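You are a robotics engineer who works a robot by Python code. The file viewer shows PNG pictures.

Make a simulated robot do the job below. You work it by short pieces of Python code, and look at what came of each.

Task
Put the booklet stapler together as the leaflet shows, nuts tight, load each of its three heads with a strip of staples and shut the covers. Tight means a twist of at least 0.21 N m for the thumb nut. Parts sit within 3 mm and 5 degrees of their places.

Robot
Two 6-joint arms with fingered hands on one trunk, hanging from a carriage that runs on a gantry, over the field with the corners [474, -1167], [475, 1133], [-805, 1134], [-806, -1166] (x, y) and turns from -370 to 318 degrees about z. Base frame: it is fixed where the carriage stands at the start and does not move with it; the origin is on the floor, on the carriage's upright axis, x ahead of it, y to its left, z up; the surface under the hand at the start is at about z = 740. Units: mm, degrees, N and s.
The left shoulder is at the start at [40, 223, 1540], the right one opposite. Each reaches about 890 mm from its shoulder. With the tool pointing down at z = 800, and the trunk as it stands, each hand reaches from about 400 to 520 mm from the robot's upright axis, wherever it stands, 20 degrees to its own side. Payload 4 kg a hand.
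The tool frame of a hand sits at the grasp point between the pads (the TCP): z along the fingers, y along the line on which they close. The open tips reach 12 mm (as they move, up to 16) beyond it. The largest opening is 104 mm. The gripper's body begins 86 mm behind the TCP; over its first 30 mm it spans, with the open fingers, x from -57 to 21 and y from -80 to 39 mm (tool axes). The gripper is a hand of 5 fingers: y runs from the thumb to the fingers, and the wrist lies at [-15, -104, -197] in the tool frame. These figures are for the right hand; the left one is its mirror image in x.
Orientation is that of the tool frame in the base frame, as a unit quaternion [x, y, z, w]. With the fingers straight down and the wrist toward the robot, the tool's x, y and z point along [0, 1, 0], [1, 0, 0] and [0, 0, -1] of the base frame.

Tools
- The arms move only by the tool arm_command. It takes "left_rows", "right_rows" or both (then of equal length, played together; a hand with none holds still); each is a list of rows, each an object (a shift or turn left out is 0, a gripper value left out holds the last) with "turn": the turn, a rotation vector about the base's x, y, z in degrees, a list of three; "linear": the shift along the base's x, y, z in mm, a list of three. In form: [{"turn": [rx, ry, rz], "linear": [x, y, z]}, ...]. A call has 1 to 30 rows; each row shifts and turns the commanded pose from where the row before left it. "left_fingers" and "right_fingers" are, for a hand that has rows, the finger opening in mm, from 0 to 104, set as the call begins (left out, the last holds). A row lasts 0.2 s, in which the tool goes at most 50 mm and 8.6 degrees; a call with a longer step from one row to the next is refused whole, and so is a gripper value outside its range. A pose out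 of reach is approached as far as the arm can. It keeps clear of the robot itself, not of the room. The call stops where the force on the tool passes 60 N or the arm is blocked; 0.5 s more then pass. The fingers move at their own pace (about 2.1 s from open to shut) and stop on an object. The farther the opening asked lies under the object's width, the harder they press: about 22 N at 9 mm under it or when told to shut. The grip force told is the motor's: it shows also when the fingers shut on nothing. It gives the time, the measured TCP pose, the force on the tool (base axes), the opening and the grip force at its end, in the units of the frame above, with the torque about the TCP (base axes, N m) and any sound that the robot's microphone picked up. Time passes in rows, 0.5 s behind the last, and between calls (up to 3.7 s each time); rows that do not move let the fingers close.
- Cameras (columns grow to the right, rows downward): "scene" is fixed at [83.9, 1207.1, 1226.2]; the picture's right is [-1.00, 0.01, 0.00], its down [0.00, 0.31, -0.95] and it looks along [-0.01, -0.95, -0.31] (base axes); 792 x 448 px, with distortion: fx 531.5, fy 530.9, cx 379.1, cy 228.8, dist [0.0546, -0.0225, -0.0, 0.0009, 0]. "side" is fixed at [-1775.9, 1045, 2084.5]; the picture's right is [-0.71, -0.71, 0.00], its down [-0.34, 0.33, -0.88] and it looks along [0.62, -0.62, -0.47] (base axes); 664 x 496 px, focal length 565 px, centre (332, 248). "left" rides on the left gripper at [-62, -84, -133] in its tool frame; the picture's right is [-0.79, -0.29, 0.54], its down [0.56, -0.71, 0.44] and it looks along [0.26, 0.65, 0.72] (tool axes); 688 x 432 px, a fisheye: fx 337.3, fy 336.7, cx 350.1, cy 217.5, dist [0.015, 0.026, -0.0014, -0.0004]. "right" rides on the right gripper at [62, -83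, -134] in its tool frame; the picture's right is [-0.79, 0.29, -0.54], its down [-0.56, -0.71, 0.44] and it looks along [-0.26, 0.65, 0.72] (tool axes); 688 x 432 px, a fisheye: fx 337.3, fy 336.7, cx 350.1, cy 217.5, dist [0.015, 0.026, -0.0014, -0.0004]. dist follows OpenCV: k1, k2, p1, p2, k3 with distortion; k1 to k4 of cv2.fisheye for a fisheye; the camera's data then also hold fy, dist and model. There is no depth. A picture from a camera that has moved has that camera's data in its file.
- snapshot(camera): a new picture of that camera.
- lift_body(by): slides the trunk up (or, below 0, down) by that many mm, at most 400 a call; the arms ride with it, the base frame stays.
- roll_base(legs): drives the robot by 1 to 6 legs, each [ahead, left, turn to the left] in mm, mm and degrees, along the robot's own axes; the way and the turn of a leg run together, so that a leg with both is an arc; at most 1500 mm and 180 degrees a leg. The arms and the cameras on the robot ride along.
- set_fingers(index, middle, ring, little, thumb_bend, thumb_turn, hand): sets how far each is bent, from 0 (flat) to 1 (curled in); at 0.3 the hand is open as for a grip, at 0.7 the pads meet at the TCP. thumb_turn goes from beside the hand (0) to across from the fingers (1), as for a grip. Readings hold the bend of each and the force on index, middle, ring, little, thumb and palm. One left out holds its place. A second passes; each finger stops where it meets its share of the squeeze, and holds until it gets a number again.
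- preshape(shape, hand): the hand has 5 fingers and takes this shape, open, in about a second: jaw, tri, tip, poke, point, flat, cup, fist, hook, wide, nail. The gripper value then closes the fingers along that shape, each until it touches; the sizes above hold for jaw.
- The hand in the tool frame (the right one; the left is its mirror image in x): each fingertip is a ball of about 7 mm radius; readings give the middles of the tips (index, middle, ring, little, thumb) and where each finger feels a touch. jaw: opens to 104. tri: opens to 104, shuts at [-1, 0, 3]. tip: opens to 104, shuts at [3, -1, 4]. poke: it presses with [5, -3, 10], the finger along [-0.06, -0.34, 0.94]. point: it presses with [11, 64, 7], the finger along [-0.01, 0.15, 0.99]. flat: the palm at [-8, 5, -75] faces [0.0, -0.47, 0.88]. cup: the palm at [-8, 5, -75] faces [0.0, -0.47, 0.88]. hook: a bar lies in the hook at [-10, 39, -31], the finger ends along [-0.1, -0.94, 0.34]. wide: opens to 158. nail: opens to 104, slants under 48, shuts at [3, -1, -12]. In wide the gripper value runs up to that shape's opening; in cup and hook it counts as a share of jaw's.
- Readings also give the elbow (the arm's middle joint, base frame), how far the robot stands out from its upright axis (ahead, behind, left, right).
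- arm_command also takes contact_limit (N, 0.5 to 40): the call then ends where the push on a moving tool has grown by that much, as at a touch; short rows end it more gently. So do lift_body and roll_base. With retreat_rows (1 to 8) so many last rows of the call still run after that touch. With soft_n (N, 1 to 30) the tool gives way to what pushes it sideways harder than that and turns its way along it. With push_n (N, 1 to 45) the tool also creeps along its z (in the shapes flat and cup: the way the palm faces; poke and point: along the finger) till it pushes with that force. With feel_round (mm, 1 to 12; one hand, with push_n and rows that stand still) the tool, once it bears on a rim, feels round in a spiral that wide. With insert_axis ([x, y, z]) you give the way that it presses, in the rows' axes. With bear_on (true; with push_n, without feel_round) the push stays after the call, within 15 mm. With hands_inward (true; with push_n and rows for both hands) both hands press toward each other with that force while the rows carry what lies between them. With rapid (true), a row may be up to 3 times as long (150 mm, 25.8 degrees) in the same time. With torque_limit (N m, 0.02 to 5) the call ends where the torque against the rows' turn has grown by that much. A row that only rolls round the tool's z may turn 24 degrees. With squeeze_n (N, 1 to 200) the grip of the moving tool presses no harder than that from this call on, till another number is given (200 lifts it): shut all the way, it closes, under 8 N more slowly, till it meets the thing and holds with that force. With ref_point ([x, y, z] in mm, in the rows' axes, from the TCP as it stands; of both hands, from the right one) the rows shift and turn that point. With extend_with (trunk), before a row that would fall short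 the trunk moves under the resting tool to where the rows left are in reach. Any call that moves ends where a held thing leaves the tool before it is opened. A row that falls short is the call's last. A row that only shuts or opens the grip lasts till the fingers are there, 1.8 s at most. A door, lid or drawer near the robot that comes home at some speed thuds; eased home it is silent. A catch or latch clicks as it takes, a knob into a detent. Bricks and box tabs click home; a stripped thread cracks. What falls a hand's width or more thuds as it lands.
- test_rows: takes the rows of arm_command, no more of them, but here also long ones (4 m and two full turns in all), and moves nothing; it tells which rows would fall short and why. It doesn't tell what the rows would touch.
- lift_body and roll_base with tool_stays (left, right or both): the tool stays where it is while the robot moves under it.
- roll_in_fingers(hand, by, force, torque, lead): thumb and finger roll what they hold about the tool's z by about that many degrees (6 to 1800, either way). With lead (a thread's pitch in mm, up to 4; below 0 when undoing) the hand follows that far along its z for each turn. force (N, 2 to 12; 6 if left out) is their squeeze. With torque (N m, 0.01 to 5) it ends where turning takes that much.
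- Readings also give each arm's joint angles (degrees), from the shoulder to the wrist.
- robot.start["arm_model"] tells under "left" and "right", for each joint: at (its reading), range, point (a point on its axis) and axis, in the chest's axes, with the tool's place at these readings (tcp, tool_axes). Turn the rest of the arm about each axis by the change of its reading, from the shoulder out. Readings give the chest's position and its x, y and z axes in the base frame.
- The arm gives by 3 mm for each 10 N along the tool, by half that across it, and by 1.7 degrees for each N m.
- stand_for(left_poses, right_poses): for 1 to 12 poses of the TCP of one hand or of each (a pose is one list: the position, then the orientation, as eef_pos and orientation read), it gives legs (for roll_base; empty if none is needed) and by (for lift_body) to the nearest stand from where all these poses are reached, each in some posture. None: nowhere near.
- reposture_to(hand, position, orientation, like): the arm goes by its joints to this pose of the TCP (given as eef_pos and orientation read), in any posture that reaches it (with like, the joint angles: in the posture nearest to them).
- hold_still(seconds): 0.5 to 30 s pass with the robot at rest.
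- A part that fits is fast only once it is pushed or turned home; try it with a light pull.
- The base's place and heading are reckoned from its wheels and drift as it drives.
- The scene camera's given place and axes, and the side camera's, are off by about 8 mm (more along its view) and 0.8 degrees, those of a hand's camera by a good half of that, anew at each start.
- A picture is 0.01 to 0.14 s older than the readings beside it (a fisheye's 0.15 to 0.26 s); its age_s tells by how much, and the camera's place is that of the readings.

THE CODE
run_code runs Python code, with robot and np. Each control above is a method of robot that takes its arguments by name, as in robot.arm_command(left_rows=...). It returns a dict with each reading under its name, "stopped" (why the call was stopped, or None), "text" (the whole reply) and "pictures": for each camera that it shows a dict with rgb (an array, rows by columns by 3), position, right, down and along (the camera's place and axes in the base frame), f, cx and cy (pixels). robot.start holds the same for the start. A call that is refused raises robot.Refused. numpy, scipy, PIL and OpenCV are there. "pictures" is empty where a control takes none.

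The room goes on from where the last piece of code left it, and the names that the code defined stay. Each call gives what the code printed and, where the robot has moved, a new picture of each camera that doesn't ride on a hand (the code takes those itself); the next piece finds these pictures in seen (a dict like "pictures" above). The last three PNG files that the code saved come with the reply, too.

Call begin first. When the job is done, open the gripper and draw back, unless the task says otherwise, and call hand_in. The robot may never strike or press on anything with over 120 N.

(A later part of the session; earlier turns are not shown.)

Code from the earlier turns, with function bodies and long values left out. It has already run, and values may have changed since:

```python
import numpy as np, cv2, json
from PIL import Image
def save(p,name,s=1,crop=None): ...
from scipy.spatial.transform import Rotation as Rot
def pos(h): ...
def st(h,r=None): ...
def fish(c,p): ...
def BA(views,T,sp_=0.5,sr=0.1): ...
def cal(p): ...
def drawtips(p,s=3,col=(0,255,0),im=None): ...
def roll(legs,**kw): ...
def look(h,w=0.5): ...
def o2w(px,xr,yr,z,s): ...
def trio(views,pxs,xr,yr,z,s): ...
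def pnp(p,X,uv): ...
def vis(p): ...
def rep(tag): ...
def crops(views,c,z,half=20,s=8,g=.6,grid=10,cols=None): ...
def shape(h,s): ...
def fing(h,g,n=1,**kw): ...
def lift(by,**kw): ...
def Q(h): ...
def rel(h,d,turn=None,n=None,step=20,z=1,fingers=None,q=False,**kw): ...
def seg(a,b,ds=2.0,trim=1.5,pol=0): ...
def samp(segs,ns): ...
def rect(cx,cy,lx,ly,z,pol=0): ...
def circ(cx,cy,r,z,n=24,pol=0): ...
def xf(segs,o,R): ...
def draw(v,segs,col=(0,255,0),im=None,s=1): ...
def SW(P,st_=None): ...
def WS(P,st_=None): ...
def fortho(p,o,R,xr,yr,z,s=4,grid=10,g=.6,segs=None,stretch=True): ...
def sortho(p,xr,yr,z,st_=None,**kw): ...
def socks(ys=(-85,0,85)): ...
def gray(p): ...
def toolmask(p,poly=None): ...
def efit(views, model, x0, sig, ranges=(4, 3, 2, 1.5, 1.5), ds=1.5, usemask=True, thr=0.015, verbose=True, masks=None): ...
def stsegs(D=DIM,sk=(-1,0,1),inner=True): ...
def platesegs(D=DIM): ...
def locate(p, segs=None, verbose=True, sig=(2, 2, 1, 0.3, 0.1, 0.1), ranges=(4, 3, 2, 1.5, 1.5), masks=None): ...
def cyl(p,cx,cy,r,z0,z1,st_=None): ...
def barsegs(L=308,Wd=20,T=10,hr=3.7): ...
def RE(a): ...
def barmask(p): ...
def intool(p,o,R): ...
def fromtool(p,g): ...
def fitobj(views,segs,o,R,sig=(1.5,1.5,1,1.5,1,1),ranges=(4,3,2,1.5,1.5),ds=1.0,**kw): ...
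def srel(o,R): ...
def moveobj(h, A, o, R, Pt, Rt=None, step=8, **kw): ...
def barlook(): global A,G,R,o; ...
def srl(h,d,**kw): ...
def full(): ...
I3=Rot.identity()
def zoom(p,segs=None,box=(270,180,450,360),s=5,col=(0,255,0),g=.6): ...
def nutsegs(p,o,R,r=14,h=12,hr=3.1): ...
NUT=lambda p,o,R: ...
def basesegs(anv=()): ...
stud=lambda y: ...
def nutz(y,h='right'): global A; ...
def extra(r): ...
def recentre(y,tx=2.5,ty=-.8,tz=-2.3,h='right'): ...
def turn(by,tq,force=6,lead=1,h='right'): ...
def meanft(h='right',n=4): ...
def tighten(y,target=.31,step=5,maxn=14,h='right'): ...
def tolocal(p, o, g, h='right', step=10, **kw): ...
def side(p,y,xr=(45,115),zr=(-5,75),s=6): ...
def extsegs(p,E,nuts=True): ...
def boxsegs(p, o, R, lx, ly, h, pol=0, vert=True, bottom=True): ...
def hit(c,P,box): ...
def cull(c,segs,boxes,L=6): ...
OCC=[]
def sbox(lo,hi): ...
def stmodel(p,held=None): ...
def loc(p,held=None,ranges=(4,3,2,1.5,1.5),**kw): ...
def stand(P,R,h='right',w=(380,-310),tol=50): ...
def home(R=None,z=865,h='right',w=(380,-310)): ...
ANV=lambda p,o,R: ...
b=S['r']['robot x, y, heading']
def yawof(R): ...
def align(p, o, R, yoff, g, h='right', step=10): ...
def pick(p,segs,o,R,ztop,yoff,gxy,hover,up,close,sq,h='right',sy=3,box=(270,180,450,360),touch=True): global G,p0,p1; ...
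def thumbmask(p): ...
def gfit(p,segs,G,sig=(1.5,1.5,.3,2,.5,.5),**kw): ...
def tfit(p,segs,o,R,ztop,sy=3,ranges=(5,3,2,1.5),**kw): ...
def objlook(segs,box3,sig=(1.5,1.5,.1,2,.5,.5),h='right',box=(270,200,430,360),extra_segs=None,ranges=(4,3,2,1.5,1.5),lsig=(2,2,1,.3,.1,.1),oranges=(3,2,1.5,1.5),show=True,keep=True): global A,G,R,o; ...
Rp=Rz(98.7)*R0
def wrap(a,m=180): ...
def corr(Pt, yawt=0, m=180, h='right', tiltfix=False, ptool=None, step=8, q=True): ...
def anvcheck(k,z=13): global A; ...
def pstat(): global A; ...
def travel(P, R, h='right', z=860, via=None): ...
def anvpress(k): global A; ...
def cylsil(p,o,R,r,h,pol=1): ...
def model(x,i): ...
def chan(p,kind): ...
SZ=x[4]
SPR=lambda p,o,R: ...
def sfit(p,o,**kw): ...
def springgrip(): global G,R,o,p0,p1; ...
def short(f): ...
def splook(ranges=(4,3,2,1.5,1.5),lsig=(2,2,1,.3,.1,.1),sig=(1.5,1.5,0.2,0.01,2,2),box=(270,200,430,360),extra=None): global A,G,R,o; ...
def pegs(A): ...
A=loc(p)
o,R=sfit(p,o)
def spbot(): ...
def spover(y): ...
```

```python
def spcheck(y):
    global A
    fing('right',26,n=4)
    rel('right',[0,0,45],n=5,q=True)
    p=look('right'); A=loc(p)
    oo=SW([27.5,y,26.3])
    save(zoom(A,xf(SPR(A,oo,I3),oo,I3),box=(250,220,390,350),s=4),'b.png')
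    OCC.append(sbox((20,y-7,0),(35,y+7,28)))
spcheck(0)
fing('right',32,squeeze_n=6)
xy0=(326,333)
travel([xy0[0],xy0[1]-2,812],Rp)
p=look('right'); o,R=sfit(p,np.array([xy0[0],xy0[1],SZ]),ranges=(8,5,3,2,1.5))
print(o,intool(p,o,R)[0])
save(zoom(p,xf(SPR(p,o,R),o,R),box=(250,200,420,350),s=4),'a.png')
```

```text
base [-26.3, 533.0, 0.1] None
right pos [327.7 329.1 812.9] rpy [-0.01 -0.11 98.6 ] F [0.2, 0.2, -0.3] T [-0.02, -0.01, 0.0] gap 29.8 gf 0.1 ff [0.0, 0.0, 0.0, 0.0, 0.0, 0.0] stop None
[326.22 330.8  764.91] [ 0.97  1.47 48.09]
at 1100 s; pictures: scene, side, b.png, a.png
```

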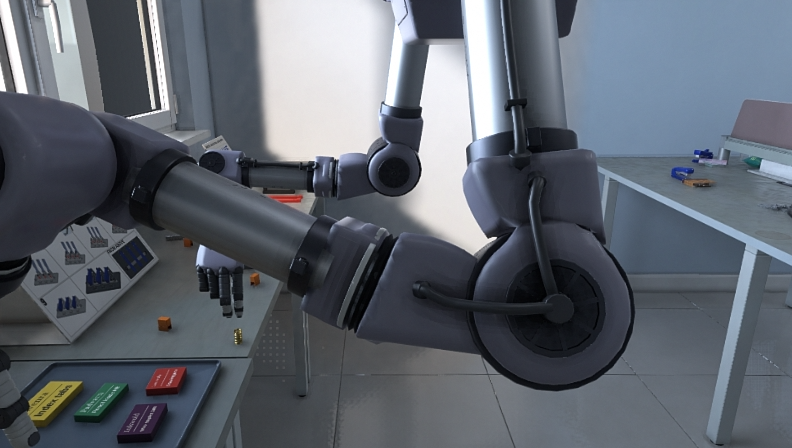

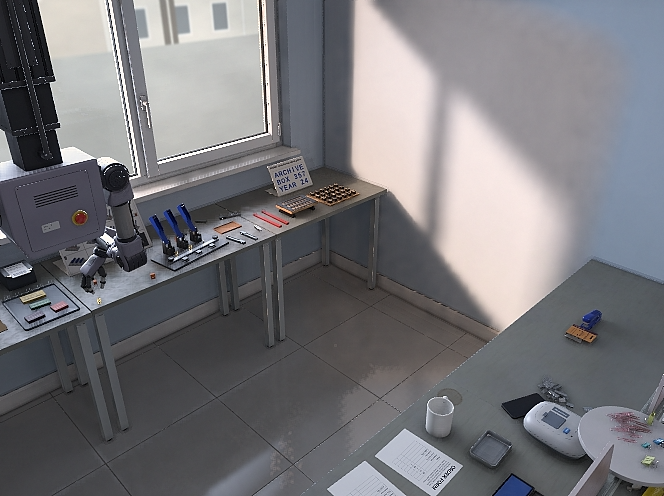

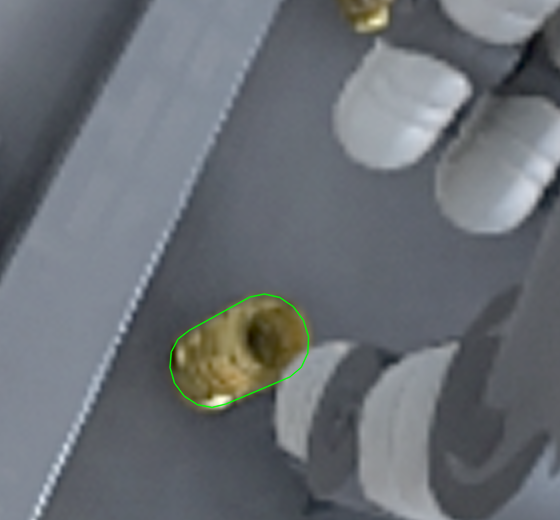

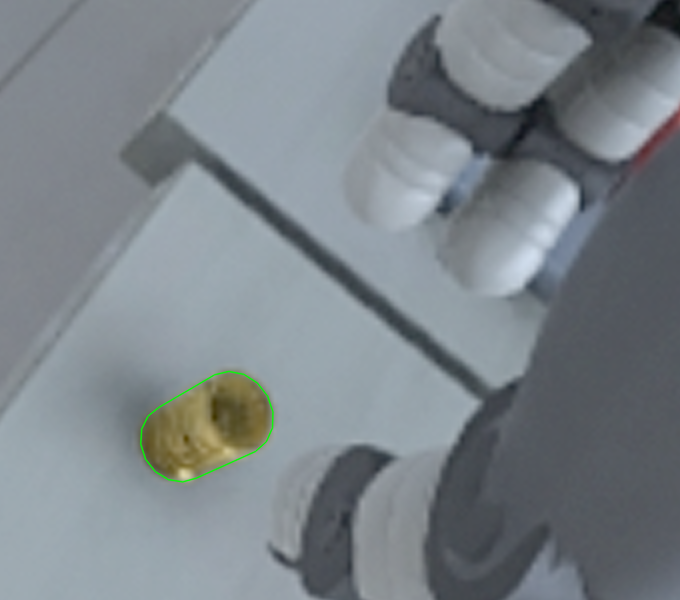

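```python
tolocal(p,o,[-1.2,-.3,19],q=True)
p=look('right'); o,R=sfit(p,o); print(o,intool(p,o,R)[0])
springgrip()
```

```text
[326.4  332.11 765.03] [-1.87 -0.42 20.37]
before [-1.22  0.25 -4.15]
right pos [326.  330.6 758.8] rpy [-0.01 -0.11 98.6 ] F [-1.0, 0.2, -0.2] T [0.01, -0.01, 0.01] gap 6.3 gf 6.2 ff [1.5, 3.7, 0.0, 0.1, 4.5, 0.1] stop None
gripped [-3.38 -0.15 -6.27] [[6.3, 6.9, 4.0], [-10.3, 11.4, 3.3], [-27.6, -5.0, -66.0], [-42.7, -7.1, -70.0], [0.9, -9.9, 2.1]]
right pos [325.5 330.9 791. ] rpy [-0.12 -0.11 98.6 ] F [0.8, 0.2, 0.9] T [0.01, 0.0, 0.0] gap 6.3 gf 6.7 ff [1.5, 3.8, 0.0, 0.0, 4.3, 0.0] stop None
efit n [35] of [116] med px 0.47 x [ 0.23  0.43  0.   -0.   -6.21 -3.03] sd [0.22 0.35 0.2  0.01 1.54 2.8 ]
lifted [-3.67  0.24 -6.27] [ 0.   -6.21 -3.03]
at 1108 s; pictures: scene, side, b.png
```

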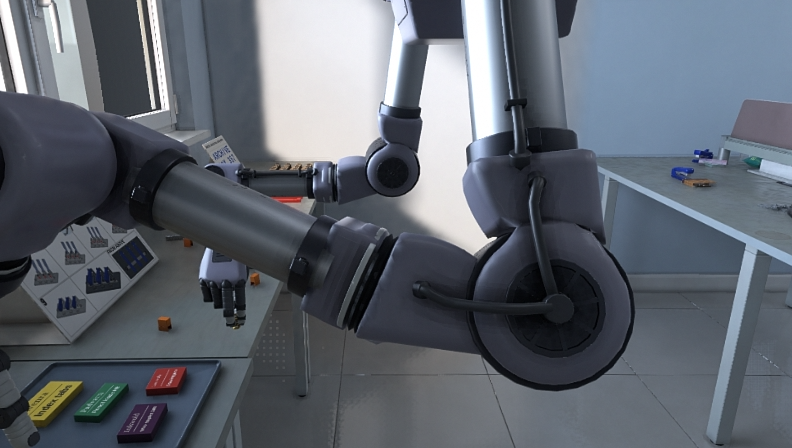

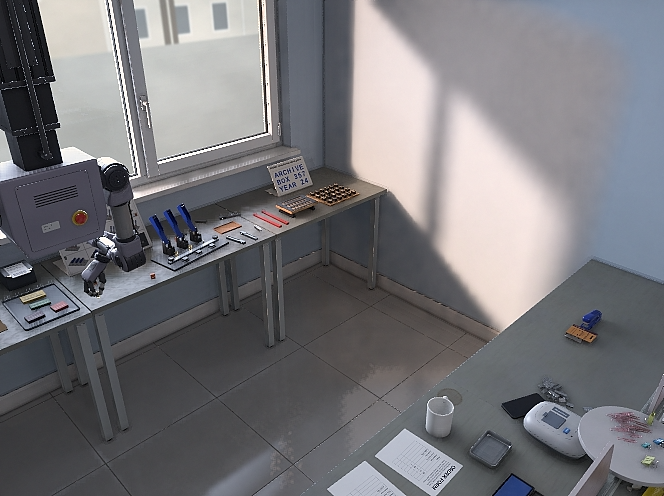

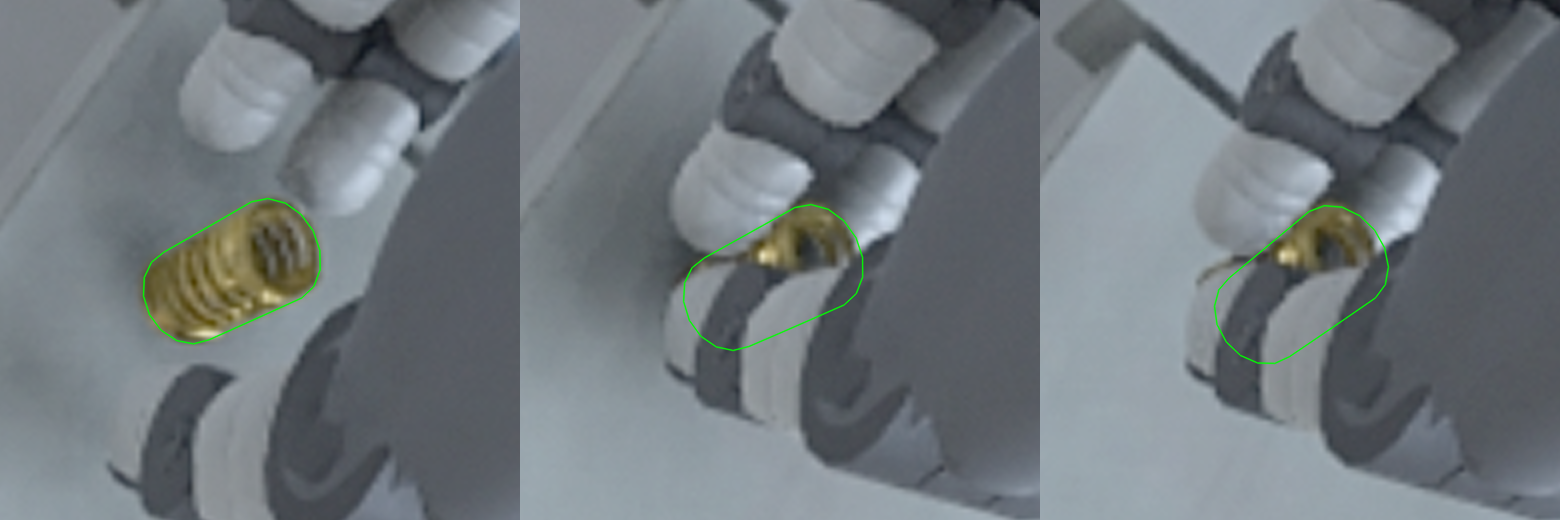

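```python
rel('right',[30,0,20],n=5,q=True)
travel(SW([24.5,-85,72]),Rp)
splook(ranges=(8,5,3,2,1.5),lsig=(3,3,1,.5,.1,.1),sig=(1.5,1.5,.2,.01,1,1),extra=pegs)
```

```text
base [-24.6, -61.9, 0.6] None
base [105.4, -59.5, 0.7] None
right pos [ 458.5 -272.6  824.4] rpy [ 0.21 -0.25 98.37] F [-0.3, -0.7, 0.3] T [-0.01, -0.02, 0.0] gap 4.3 gf 6.6 ff [1.1, 4.3, 0.1, 0.0, 4.4, 0.0] stop None
top [ 32.1  -85.63  76.37] bottom [ 32.5  -85.78  50.37] in tool [-3.69 -1.11 -6.26] corr [-1.56 -1.2   3.09 -0.15] F [0.01, 0.02, -0.18]
at 1118 s; pictures: scene, side, a.png
```

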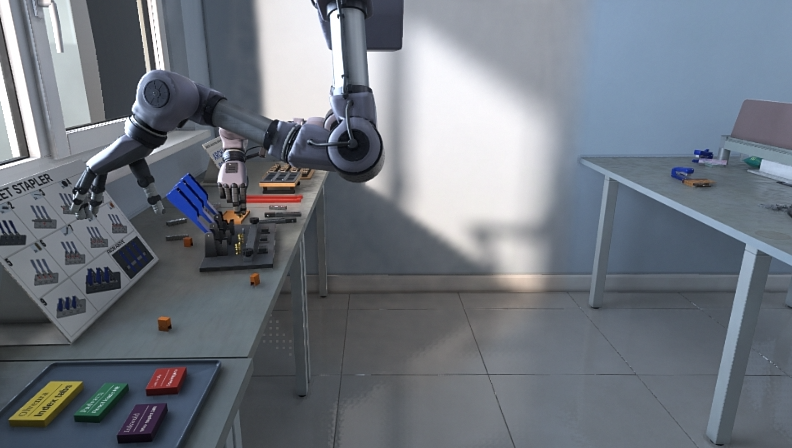

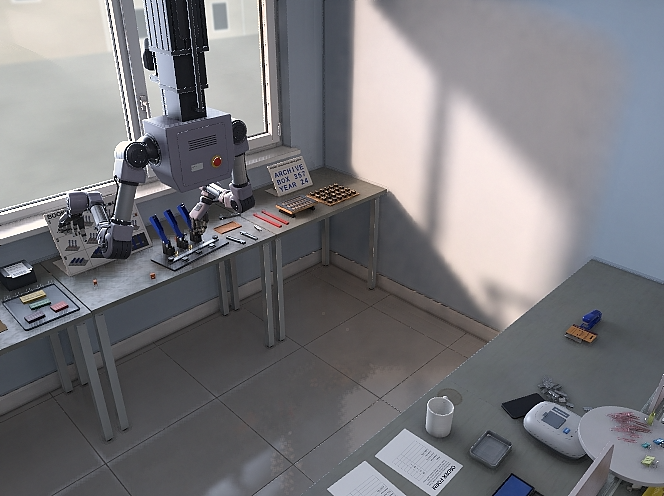

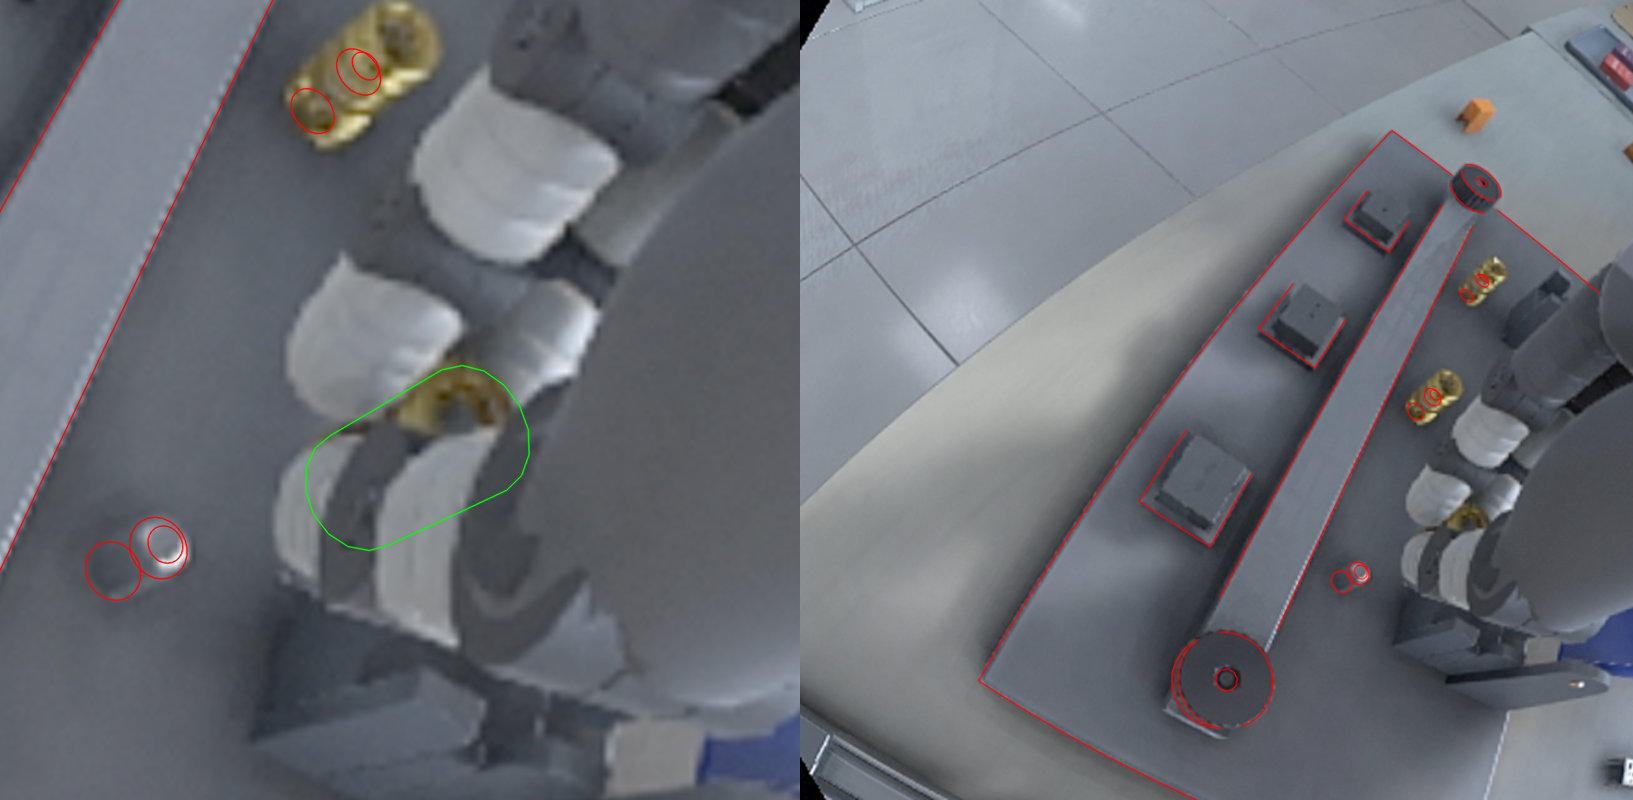

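```python
G=intool(A,o,R)
t=WS(o); srl('right',[28-t[0],-84.5-t[1],45.5-t[2]],q=True,step=8)
splook(sig=(1.5,1.5,.2,.01,1,1),extra=pegs); st('right'); print(A['tips'])
```

```text
top [ 27.09 -83.5   45.27] bottom [ 28.1  -84.05  19.3 ] in tool [-3.89 -0.42 -6.27] corr [-1.59 -0.93  2.6  -0.25] F [-0.08, -0.45, -0.14]
right pos [ 452.8 -271.7  792.6] rpy [ 0.1  -0.24 98.38] F [0.2, 0.0, 0.4] T [0.03, 0.03, 0.02] gap 4.5 gf 5.8 ff [0.9, 4.6, 0.1, 0.0, 5.1, 0.0] stop None
[[6.8, 6.4, 3.8], [-10.2, 10.4, 3.3], [-27.0, -3.7, -66.5], [-43.2, -8.2, -70.0], [0.8, -9.5, 3.7]]
at 1120 s; pictures: scene, side, a.png
```

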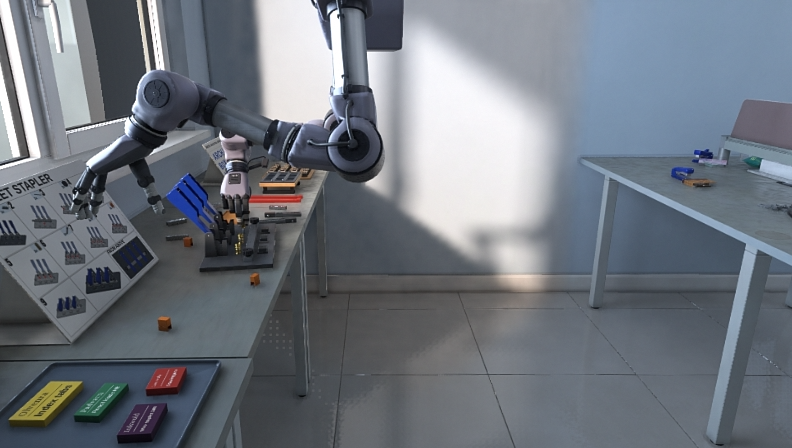

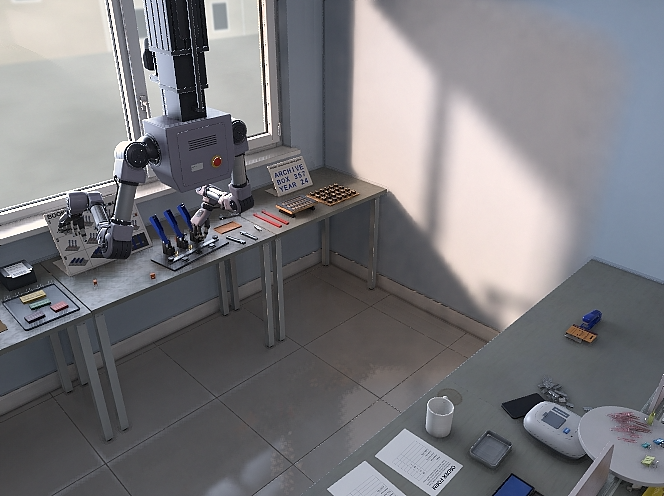

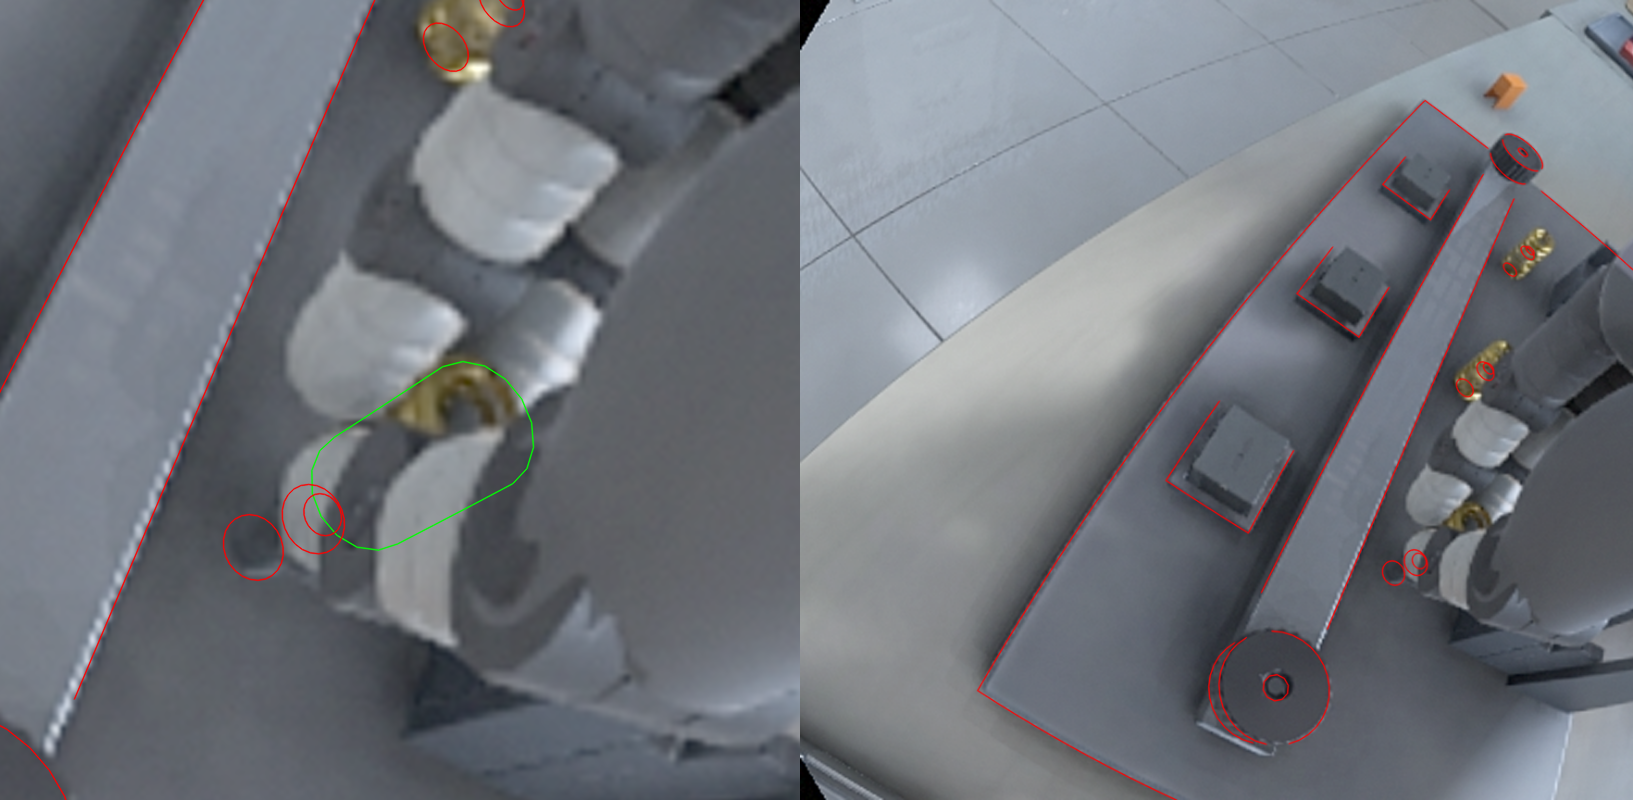

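```python
srl('right',[0.3,-0.5,-9],n=9,contact_limit=1.5)
splook(sig=(1.5,1.5,.2,.01,1,1),extra=pegs); print(A['tips'])
```

```text
>> stopped in row 6 (right hand): the force on the tool changed by as much as was asked; the commanded pose now lies on the row's line, as far along as the tool got
right pos [ 451.8 -270.4  786.9] rpy [ 0.1  -0.24 98.38] F [-0.5, 0.3, 0.5] T [0.0, 0.03, 0.04] gap 4.2 gf 5.8 ff [1.0, 5.1, 0.0, 0.1, 5.3, 0.0] stop stopped in row 6 (right hand): the force on the tool changed by as much as was asked; the commanded pose now lies on the row's line, as far along as the tool got
top [ 26.65 -83.18  43.79] bottom [ 27.66 -83.93  17.82] in tool [-3.98 -0.17 -6.27] corr [-2.56 -0.11 -0.41 -0.05] F [-0.06, 0.24, 0.8]
[[6.8, 6.4, 3.8], [-10.6, 10.9, 3.5], [-27.0, -3.7, -66.5], [-43.2, -8.2, -70.0], [0.6, -10.4, 2.9]]
at 1122 s; pictures: scene, side, a.png
```

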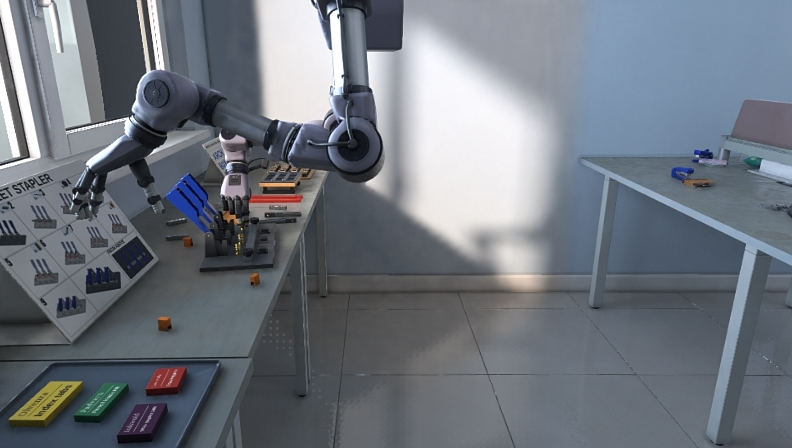

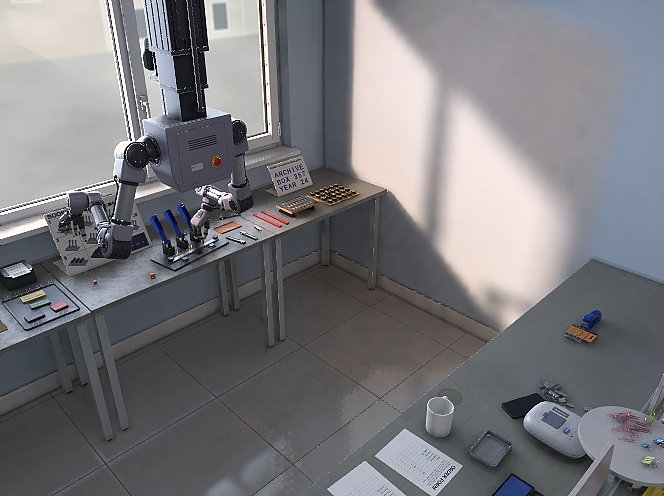

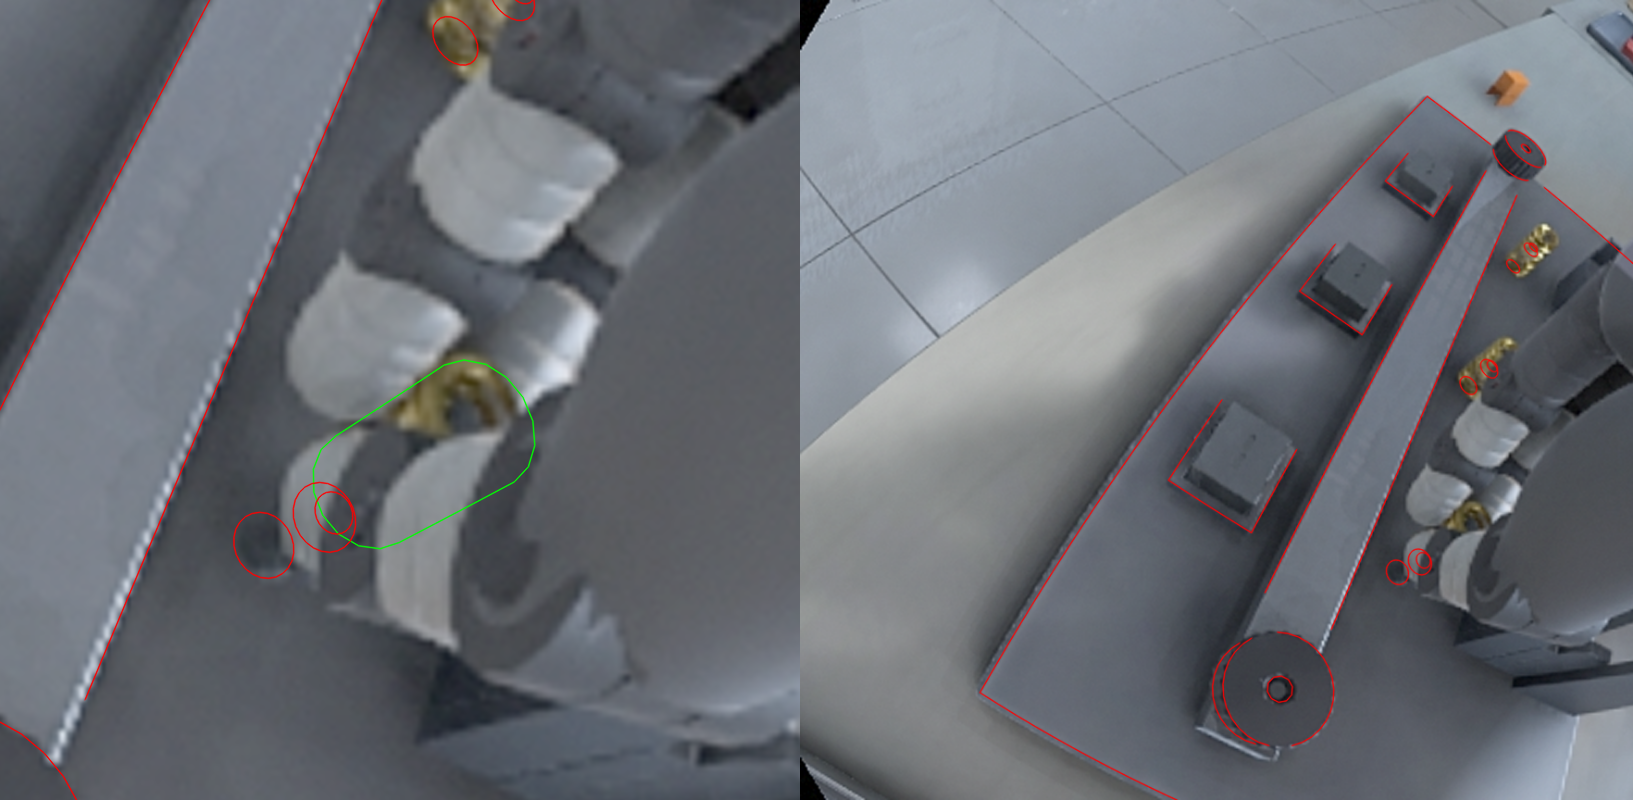

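```python
srl('right',[0,0,3],n=2,q=True)
srl('right',[-2.0,1.0,0],n=2,q=True)
splook(sig=(1.5,1.5,.2,.01,1,1),extra=pegs)
srl('right',[0,0,-10],n=10,contact_limit=1.5)
splook(sig=(1.5,1.5,.2,.01,1,1),extra=pegs); print(A['tips'])
```

```text
top [ 24.45 -83.18  46.77] bottom [ 25.29 -83.81  20.79] in tool [-3.8  -0.61 -6.27] corr [-0.7  -1.25  0.09 -0.05] F [-0.06, 0.03, 0.39]
  >> stopped in row 5 (right hand): the force on the tool changed by as much as was asked; the commanded pose now lies on the row's line, as far along as the tool got
right pos [ 451.3 -272.2  788.1] rpy [ 0.1  -0.24 98.38] F [-0.7, -0.1, 1.0] T [0.0, 0.01, -0.02] gap 5.1 gf 6.4 ff [1.0, 5.2, 0.0, 0.0, 5.1, 0.0] stop stopped in row 5 (right hand): the force on the tool changed by as much as was asked; the commanded pose now lies on the row's line, as far along as the tool got
top [ 24.98 -82.76  41.2 ] bottom [ 25.95 -83.25  15.22] in tool [-4.07 -0.59 -6.27] corr [-0.71 -1.88  2.18 -0.26] F [-0.46, 0.43, 0.8]
[[6.8, 6.4, 3.8], [-9.9, 10.7, 3.5], [-27.0, -3.7, -66.5], [-43.2, -8.2, -70.0], [0.6, -10.4, 2.9]]
at 1126 s; pictures: scene, side, a.png
```

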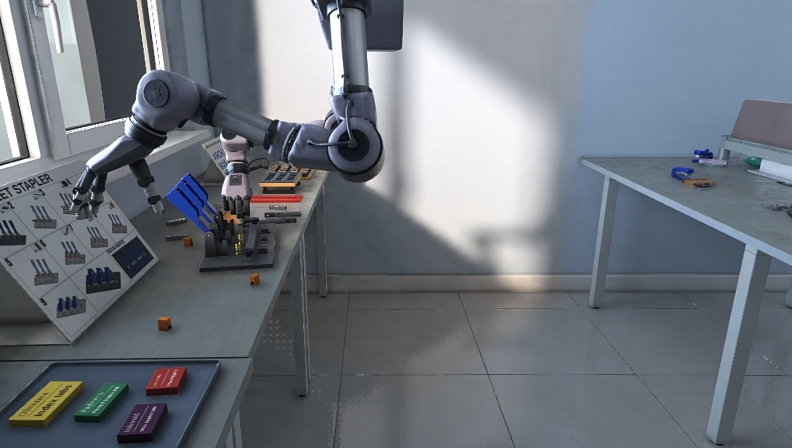

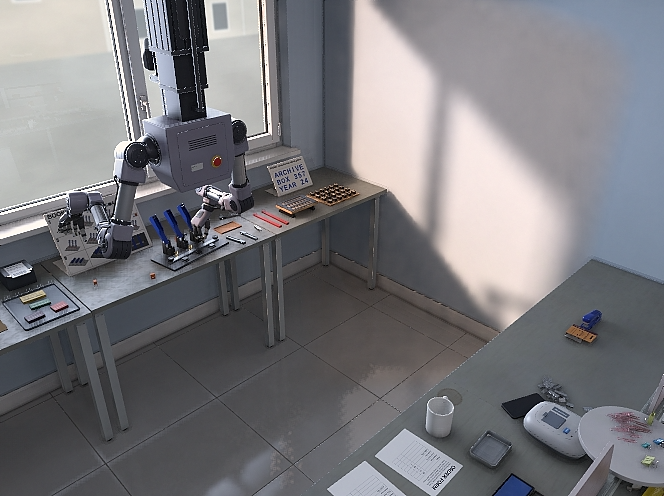

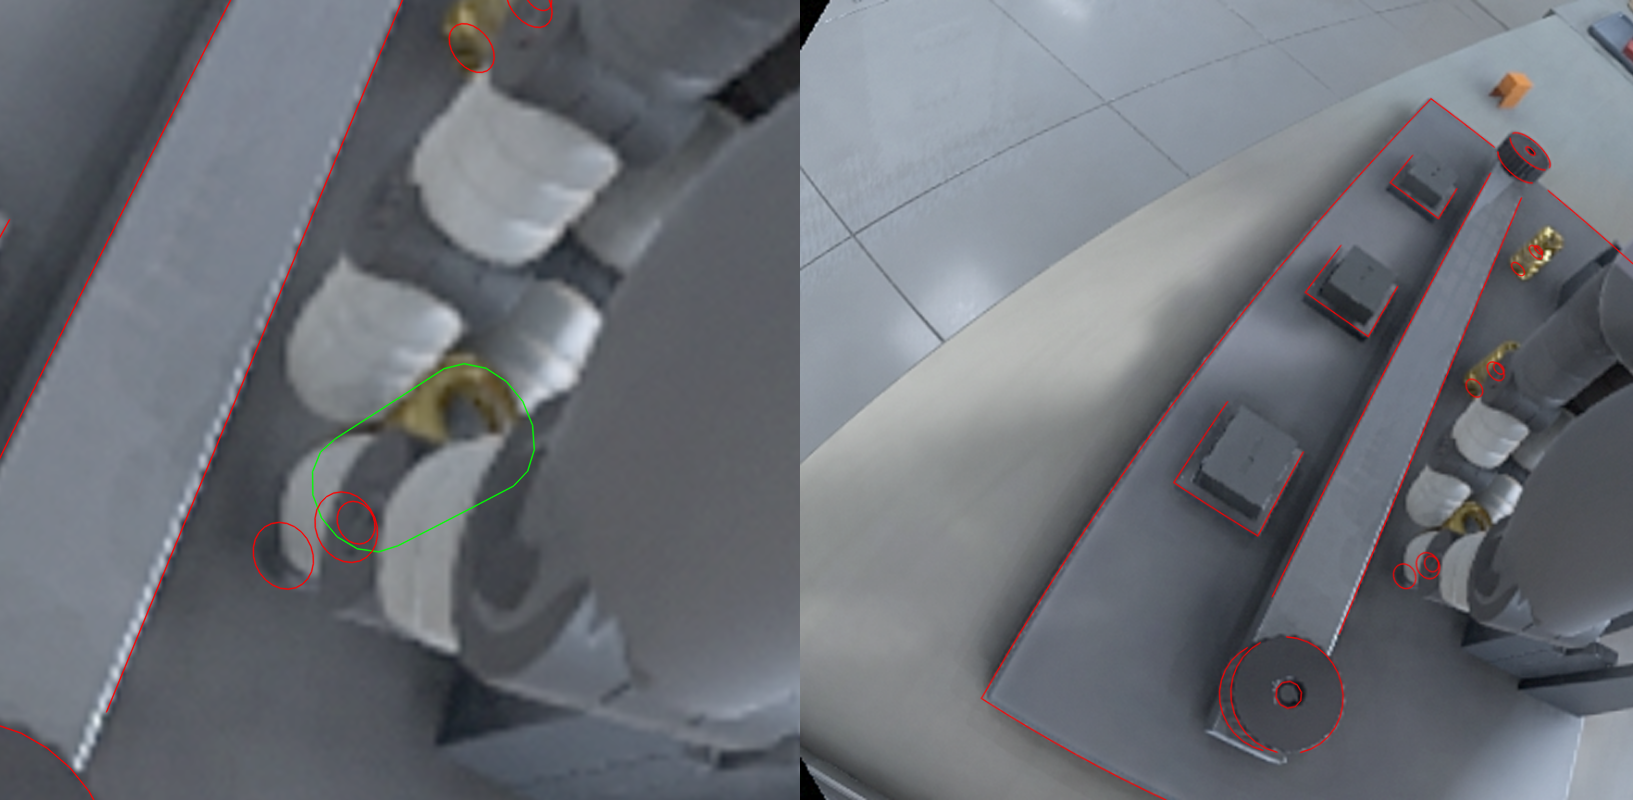

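```python
srl('right',[0,0,22],n=4,q=True)
srl('right',[27,-64,0],step=12,q=True)
splook(sig=(1.5,1.5,.2,.01,1,1),lsig=(2,2,.5,.2,.1,.1),extra=pegs); st('right')
```

```text
top [  51.97 -146.65   65.83] bottom [  53.01 -147.43   39.87] in tool [-3.96 -0.8  -6.27] corr [-1.21  0.48  0.43 -0.08] F [-0.24, 0.12, -0.09]
right pos [ 487.2 -328.6  811. ] rpy [ 0.1  -0.24 98.38] F [-0.8, -0.1, -0.6] T [0.0, -0.03, -0.01] gap 5.1 gf 6.3 ff [0.7, 5.0, 0.0, 0.0, 5.0, 0.1] stop None
at 1130 s; pictures: scene, side, a.png
```

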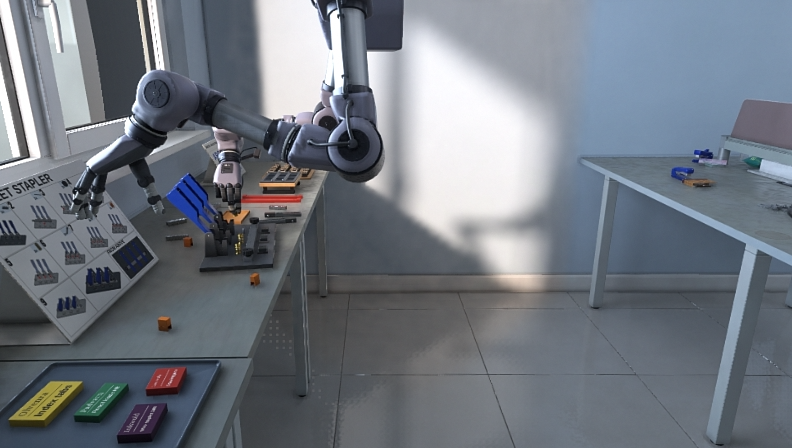

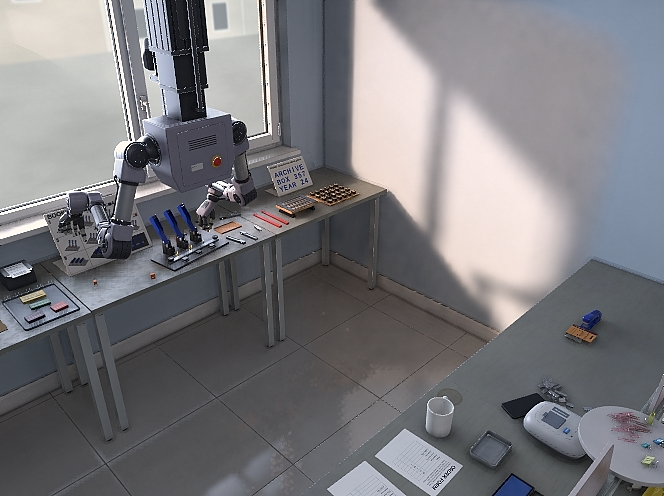

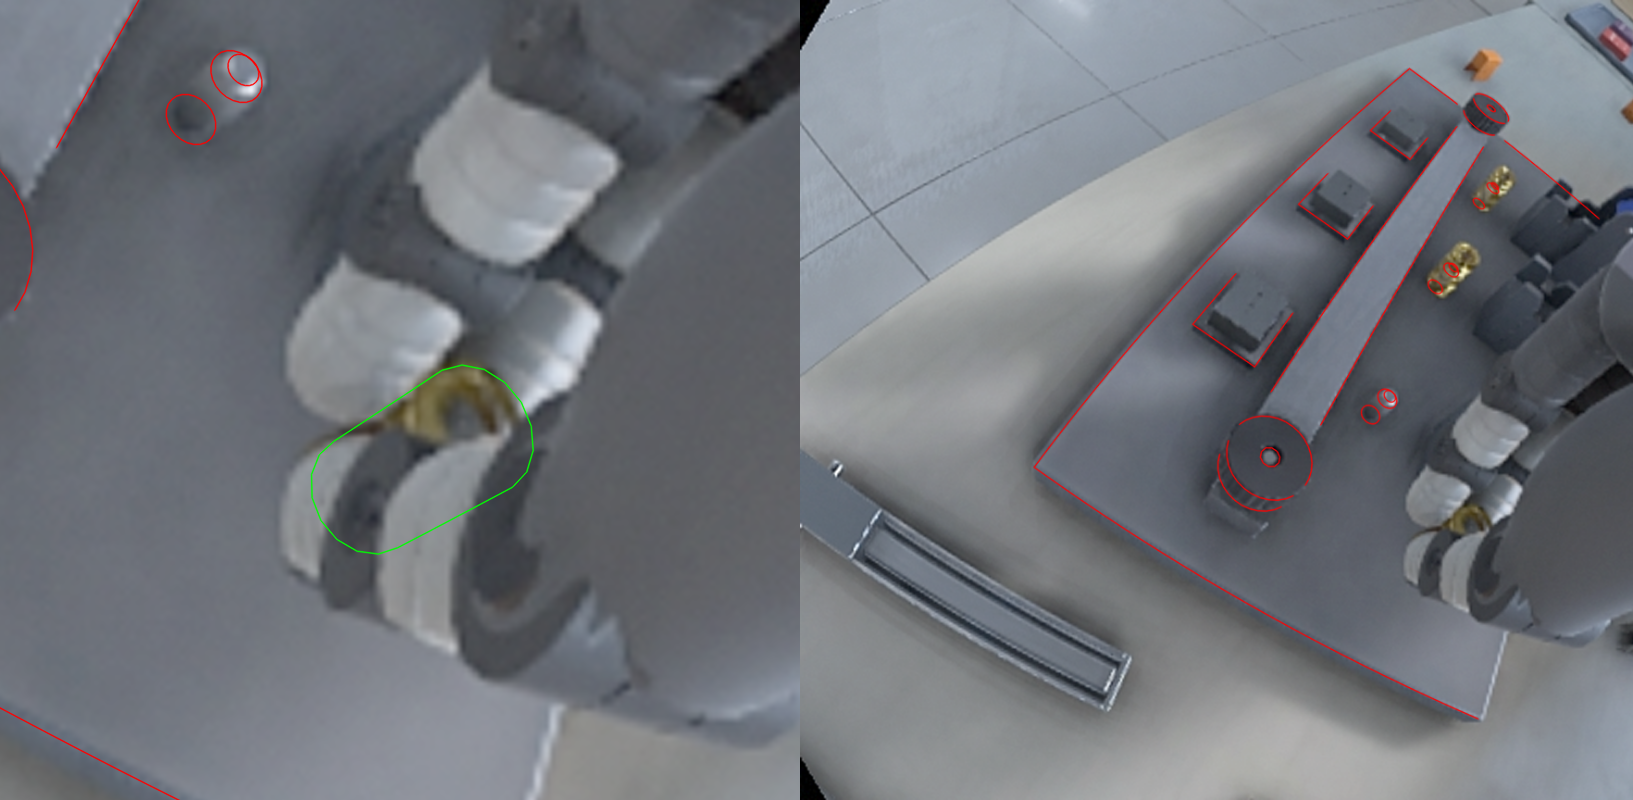

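```python
G=(np.array([-3.6,-0.3,-6.3]),Rot.from_quat(A['q']).inv())
splook(sig=(1.5,1.5,.2,.01,4,4),lsig=(2,2,.5,.2,.1,.1),extra=pegs); G=intool(A,o,R); save(Image.open('a.png').__array__()[:,:800],'b.png')
b=spbot(); srl('right',[27.5-b[0],-85-b[1],0],step=12,q=True)
srl('right',[0,0,46.5-WS(o)[2]],n=4,q=True)
splook(sig=(1,1,.2,.01,1.5,1.5),lsig=(2,2,.5,.2,.1,.1),extra=pegs); print(spbot(),pos('right'))
```

```text
top [  51.59 -146.46   65.87] bottom [  53.9  -148.11   40.02] in tool [-3.67 -0.68 -6.3 ] corr [-1.21  0.52  0.32 -0.06] F [0.3, 0.12, -0.01]
Traceback (most recent call last):
  File "code112", line 2, in <module>
    splook(sig=(1.5,1.5,.2,.01,4,4),lsig=(2,2,.5,.2,.1,.1),extra=pegs); G=intool(A,o,R); save(Image.open('a.png').__array__()[:,:800],'b.png')
                                                                                              ^^^^^^^^^^^^^^^^^^^^^^^^^^^^^
AttributeError: 'PngImageFile' object has no attribute '__array__'
at 1130 s; pictures: scene, side, a.png
```

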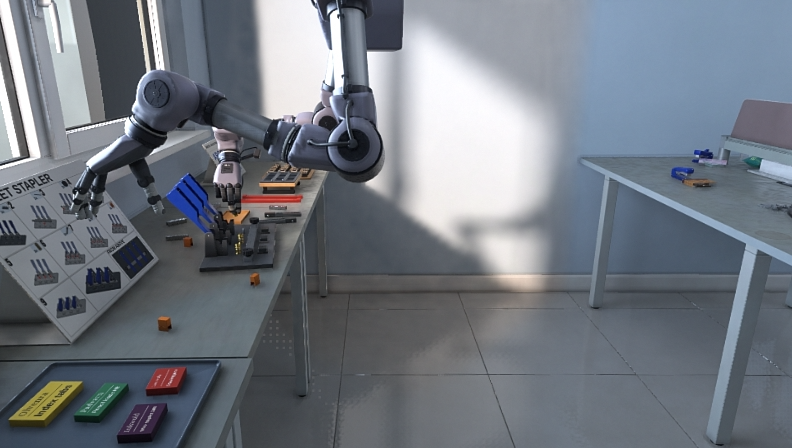

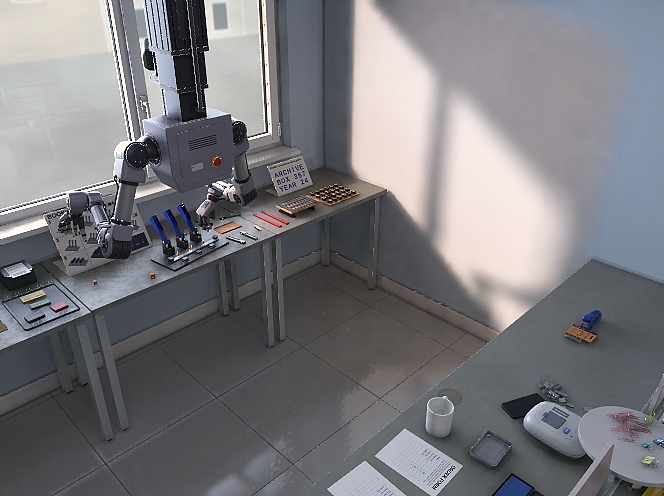

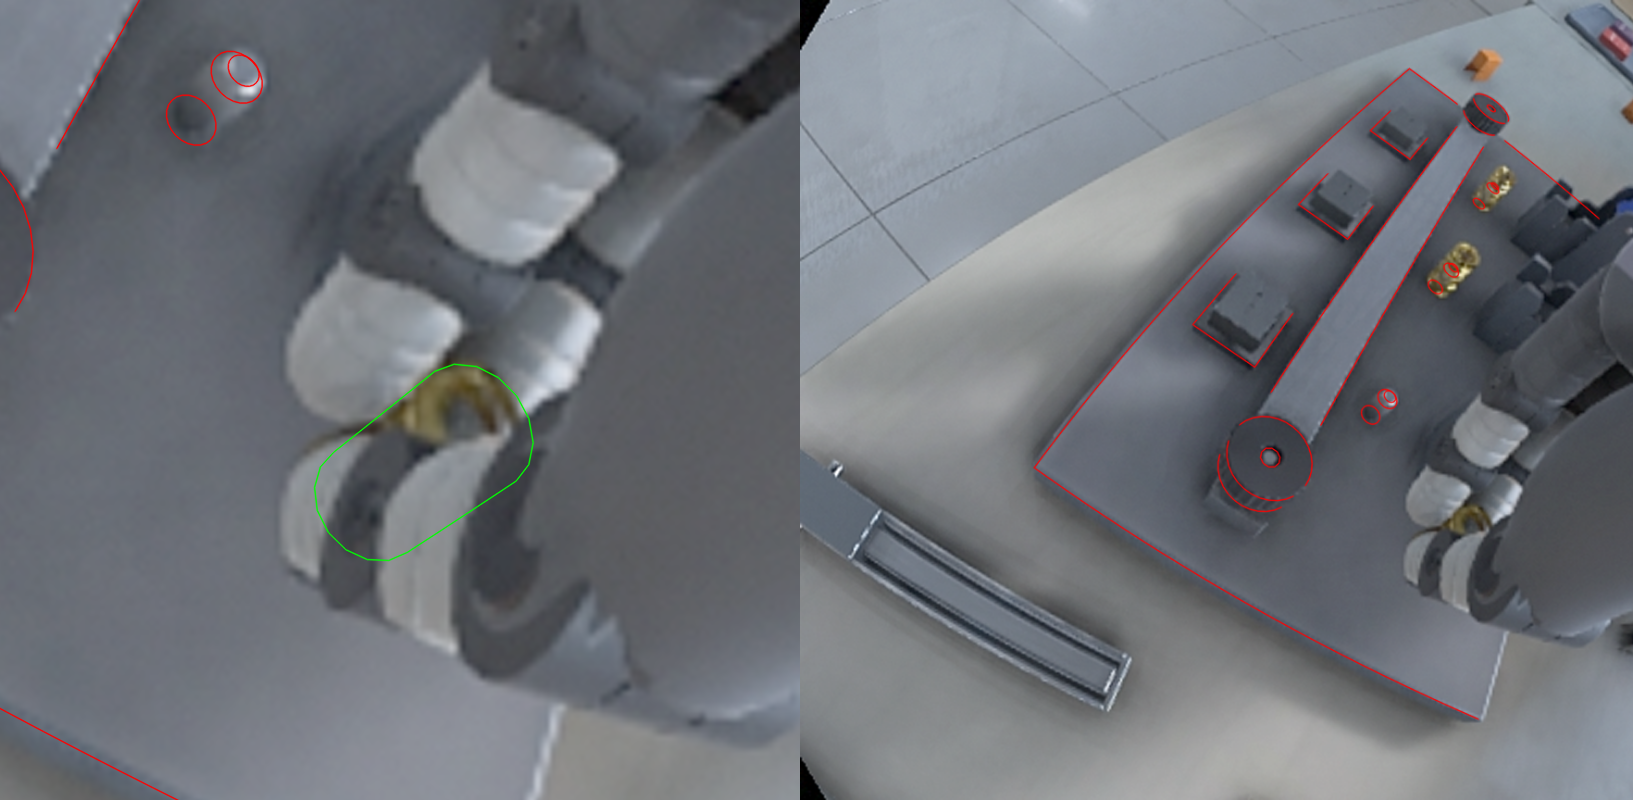

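```python
srl('right',[3,0,-30],n=4,q=True)
srl('right',[0,0,-14],n=10,contact_limit=2.0)
fing('right',12,n=3)
fing('right',26,n=3)
p=look('right'); 
SZ0=SZ; SZ=751+26.3
o,R=fromtool(p,(np.array([-3,0,-6.3]),Rot.from_quat(p['q']).inv()))
o,R=sfit(p,o); print(o,intool(p,o,R)[0],pos('right'))
save(zoom(p,xf(SPR(p,o,R),o,R),box=(250,200,420,350),s=5),'a.png')
```

```text
>> stopped in row 7 (right hand): the force on the tool changed by as much as was asked; the commanded pose now lies on the row's line, as far along as the tool got
right pos [ 490.4 -331.   773.1] rpy [ 0.1  -0.24 98.38] F [0.4, -0.1, 1.5] T [0.02, -0.04, -0.03] gap 7.2 gf 6.1 ff [1.0, 5.1, 0.0, 0.0, 5.1, 0.0] stop stopped in row 7 (right hand): the force on the tool changed by as much as was asked; the commanded pose now lies on the row's line, as far along as the tool got
[ 495.26 -330.07  777.33] [-4.91  2.05 -4.62] [ 490.7 -332.8  772.7]
at 1137 s; pictures: scene, side, a.png
```

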